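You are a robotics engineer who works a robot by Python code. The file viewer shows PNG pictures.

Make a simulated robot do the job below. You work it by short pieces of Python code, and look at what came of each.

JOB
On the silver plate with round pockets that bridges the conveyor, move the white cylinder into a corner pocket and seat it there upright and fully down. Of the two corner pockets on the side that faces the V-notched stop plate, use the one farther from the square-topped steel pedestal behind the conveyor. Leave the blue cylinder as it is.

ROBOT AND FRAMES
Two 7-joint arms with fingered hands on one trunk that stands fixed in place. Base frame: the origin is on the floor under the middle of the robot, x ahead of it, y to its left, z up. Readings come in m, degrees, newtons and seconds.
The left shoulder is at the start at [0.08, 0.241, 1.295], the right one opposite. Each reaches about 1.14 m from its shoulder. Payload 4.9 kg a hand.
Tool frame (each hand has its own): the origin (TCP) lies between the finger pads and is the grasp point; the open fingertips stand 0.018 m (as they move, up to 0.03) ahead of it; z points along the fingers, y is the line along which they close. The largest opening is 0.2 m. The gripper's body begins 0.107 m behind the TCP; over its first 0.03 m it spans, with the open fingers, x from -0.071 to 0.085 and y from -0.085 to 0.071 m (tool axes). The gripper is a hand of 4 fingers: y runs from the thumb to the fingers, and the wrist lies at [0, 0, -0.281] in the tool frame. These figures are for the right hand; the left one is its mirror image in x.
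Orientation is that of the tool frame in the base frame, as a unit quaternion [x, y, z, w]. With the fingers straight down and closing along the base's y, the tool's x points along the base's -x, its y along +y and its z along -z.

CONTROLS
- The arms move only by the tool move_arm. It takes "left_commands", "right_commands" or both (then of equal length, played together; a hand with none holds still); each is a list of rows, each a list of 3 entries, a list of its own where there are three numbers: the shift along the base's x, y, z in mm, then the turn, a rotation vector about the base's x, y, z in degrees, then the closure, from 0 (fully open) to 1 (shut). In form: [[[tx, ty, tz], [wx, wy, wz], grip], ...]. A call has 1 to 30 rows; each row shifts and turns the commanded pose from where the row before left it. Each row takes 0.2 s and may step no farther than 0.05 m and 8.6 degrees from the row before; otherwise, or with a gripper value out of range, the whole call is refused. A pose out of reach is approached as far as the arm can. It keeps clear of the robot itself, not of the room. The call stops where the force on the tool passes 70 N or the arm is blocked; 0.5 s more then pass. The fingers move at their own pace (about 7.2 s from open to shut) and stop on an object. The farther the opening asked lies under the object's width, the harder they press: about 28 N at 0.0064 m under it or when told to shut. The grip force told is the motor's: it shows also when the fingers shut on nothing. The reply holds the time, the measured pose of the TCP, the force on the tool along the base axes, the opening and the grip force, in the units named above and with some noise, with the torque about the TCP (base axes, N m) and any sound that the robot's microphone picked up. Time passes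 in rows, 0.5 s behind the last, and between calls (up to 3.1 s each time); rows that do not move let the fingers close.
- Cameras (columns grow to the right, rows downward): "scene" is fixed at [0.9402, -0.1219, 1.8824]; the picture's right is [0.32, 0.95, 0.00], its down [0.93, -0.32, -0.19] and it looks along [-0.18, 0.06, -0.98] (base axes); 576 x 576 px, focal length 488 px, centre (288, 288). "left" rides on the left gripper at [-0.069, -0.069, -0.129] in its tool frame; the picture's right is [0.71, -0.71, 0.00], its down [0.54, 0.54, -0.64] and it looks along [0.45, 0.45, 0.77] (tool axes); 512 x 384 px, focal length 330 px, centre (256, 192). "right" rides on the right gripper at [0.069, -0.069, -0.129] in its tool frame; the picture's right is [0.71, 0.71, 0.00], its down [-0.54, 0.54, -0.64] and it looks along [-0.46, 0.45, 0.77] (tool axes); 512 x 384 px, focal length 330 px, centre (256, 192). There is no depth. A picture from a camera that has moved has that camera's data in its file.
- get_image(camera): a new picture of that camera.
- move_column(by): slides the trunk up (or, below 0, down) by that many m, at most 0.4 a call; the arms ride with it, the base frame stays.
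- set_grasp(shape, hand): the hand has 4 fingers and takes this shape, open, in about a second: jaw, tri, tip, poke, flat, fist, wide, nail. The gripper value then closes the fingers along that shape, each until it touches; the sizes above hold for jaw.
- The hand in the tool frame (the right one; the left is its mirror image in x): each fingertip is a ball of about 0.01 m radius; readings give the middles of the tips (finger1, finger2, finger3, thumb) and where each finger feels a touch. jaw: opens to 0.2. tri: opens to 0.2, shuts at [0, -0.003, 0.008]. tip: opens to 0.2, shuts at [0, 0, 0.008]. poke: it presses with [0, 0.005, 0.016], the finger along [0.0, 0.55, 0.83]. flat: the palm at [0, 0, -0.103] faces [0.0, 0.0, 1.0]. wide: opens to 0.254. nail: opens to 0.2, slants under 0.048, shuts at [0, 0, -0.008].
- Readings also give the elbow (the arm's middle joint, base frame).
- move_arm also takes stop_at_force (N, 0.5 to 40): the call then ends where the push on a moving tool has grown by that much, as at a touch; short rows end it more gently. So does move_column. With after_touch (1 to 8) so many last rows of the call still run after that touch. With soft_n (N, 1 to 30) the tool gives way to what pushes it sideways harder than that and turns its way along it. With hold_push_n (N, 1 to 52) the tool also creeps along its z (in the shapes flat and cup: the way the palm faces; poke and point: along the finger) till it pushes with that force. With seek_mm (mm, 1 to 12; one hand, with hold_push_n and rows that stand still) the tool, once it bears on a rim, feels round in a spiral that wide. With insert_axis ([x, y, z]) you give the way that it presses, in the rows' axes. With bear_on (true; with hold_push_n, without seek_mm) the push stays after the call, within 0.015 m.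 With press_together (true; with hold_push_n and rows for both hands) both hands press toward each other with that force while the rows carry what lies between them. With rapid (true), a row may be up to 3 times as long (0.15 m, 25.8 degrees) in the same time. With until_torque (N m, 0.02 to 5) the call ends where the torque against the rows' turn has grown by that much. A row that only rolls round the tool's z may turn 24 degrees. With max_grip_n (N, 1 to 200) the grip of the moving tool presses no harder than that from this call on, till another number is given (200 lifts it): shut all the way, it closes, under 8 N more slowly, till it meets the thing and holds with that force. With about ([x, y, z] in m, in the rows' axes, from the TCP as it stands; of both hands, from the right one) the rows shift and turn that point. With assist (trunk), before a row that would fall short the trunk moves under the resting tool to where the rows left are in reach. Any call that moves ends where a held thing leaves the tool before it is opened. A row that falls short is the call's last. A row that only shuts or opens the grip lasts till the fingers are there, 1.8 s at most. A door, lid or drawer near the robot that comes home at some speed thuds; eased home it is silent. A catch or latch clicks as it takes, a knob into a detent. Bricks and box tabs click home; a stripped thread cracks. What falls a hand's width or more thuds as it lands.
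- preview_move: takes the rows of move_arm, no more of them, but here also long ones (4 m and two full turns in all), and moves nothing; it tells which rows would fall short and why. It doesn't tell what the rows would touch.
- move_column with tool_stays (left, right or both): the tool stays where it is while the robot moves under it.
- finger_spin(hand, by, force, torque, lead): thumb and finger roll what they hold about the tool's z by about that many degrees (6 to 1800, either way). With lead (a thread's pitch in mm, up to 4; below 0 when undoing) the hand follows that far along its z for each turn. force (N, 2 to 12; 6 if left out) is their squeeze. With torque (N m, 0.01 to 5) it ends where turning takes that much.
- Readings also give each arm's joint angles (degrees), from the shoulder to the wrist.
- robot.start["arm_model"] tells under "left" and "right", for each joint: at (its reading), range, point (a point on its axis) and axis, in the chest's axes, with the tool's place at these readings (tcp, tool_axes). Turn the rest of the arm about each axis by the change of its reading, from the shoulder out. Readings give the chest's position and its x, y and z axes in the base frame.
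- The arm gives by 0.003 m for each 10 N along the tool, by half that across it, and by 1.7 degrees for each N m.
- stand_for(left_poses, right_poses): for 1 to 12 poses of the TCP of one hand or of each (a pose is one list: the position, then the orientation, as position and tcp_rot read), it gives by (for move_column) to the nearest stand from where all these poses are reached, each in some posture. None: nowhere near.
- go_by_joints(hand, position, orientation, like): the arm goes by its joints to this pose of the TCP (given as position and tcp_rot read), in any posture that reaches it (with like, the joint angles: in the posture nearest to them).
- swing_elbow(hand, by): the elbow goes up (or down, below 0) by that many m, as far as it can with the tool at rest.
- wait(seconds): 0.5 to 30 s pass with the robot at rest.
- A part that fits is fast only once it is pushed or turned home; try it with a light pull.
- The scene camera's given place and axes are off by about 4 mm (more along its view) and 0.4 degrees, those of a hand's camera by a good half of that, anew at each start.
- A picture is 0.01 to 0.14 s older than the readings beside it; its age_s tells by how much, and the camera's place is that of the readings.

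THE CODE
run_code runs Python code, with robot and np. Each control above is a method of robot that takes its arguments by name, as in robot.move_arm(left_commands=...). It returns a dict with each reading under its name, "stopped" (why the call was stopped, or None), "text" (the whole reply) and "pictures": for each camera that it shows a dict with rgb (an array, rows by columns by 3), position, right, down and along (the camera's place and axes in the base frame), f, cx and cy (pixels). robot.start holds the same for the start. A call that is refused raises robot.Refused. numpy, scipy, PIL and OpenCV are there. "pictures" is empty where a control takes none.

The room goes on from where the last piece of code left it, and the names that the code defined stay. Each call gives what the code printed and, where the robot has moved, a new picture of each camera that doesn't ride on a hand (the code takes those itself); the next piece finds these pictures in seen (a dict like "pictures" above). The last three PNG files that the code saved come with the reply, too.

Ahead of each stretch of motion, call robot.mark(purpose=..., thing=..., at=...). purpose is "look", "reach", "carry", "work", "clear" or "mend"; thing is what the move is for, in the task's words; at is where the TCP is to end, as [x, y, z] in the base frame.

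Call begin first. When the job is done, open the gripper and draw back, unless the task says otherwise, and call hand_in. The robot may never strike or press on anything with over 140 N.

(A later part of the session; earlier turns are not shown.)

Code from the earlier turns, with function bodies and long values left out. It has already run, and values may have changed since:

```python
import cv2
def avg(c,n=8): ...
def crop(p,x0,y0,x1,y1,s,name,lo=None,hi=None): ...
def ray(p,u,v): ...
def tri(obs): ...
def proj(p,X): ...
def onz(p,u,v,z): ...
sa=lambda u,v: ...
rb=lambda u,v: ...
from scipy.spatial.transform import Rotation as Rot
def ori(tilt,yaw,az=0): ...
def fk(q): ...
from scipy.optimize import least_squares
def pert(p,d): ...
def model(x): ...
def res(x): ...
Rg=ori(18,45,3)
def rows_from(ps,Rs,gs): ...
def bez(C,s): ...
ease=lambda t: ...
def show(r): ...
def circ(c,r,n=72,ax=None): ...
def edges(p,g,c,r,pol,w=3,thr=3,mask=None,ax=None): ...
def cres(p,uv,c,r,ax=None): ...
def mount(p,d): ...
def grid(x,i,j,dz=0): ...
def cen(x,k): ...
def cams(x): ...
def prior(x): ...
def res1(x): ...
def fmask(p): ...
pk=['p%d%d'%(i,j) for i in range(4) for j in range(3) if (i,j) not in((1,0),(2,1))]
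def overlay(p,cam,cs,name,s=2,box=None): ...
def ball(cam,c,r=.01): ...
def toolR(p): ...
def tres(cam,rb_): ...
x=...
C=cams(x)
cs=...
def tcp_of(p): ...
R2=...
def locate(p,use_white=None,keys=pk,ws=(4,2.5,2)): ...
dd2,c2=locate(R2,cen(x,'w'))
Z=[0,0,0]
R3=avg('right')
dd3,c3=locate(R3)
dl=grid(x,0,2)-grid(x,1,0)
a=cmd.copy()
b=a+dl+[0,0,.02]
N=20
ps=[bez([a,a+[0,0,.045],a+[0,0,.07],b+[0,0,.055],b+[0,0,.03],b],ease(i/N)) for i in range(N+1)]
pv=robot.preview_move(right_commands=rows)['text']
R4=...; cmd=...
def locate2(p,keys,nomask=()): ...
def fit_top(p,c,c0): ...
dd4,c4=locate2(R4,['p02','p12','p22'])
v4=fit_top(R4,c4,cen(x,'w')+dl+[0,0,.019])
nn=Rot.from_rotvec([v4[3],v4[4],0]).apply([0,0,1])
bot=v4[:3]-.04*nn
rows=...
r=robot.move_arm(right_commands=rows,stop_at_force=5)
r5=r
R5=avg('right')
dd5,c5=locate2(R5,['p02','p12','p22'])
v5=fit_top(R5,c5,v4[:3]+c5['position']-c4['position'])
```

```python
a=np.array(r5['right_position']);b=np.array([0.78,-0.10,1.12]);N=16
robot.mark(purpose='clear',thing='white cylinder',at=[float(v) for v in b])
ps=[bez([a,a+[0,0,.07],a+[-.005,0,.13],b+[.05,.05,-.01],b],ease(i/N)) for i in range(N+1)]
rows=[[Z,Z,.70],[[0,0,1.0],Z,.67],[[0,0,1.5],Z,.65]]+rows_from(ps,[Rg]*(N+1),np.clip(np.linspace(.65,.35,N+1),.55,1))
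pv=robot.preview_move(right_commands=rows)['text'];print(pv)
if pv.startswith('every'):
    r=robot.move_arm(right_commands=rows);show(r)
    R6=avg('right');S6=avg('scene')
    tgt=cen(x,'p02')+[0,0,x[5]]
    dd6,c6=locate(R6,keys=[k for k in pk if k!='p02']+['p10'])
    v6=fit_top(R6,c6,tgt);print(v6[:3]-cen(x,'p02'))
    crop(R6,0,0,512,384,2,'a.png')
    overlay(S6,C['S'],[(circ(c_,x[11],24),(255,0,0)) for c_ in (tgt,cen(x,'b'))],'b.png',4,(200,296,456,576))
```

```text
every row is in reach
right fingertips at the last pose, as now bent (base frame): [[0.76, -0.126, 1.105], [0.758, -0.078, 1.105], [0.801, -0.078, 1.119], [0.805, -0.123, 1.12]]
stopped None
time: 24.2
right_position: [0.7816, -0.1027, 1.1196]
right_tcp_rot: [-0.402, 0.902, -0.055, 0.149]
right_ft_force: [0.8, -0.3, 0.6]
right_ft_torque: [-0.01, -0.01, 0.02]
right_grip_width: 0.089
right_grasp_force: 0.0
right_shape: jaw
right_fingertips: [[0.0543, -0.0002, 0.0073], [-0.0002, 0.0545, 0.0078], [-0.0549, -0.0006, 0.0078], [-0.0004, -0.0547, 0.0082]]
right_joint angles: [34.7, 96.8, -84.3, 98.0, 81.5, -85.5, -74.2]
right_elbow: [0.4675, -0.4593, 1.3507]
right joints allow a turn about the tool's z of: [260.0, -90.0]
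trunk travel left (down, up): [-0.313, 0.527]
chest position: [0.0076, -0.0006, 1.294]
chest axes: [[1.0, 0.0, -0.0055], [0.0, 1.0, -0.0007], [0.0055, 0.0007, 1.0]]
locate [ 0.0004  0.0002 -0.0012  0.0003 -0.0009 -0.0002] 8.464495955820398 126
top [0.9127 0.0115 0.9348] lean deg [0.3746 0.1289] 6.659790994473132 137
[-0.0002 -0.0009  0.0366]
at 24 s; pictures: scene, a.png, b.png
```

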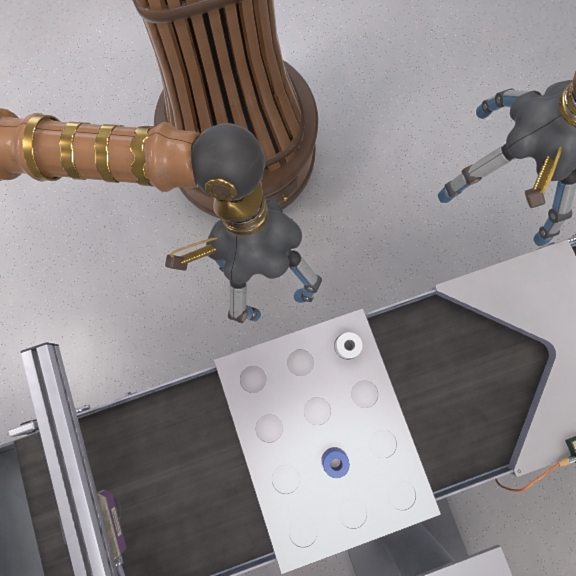

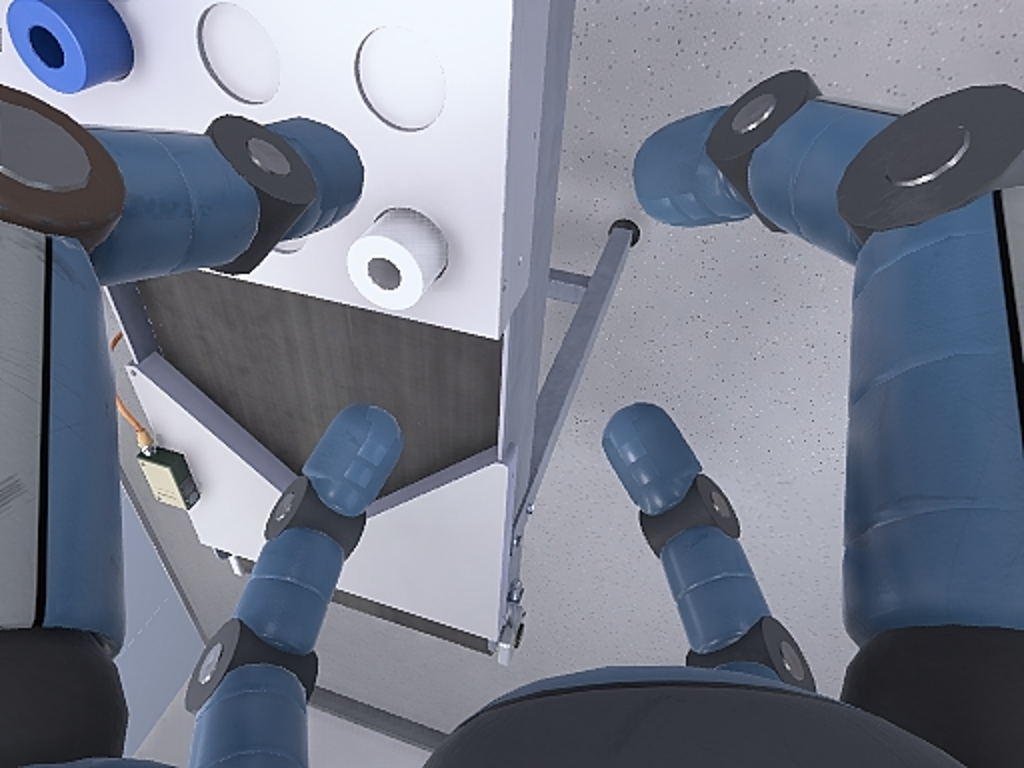

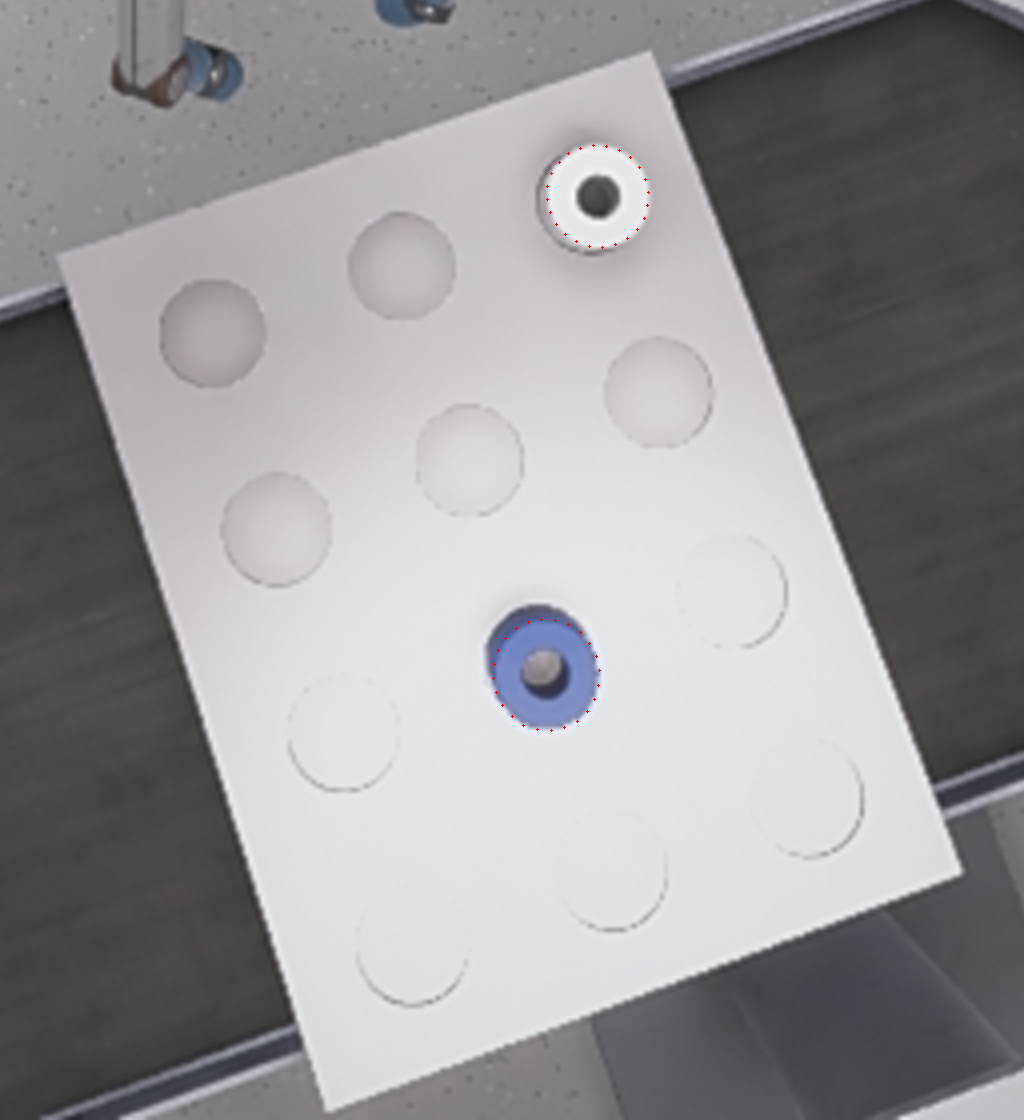

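Request:
hand_in()

```text
Handed in.
```

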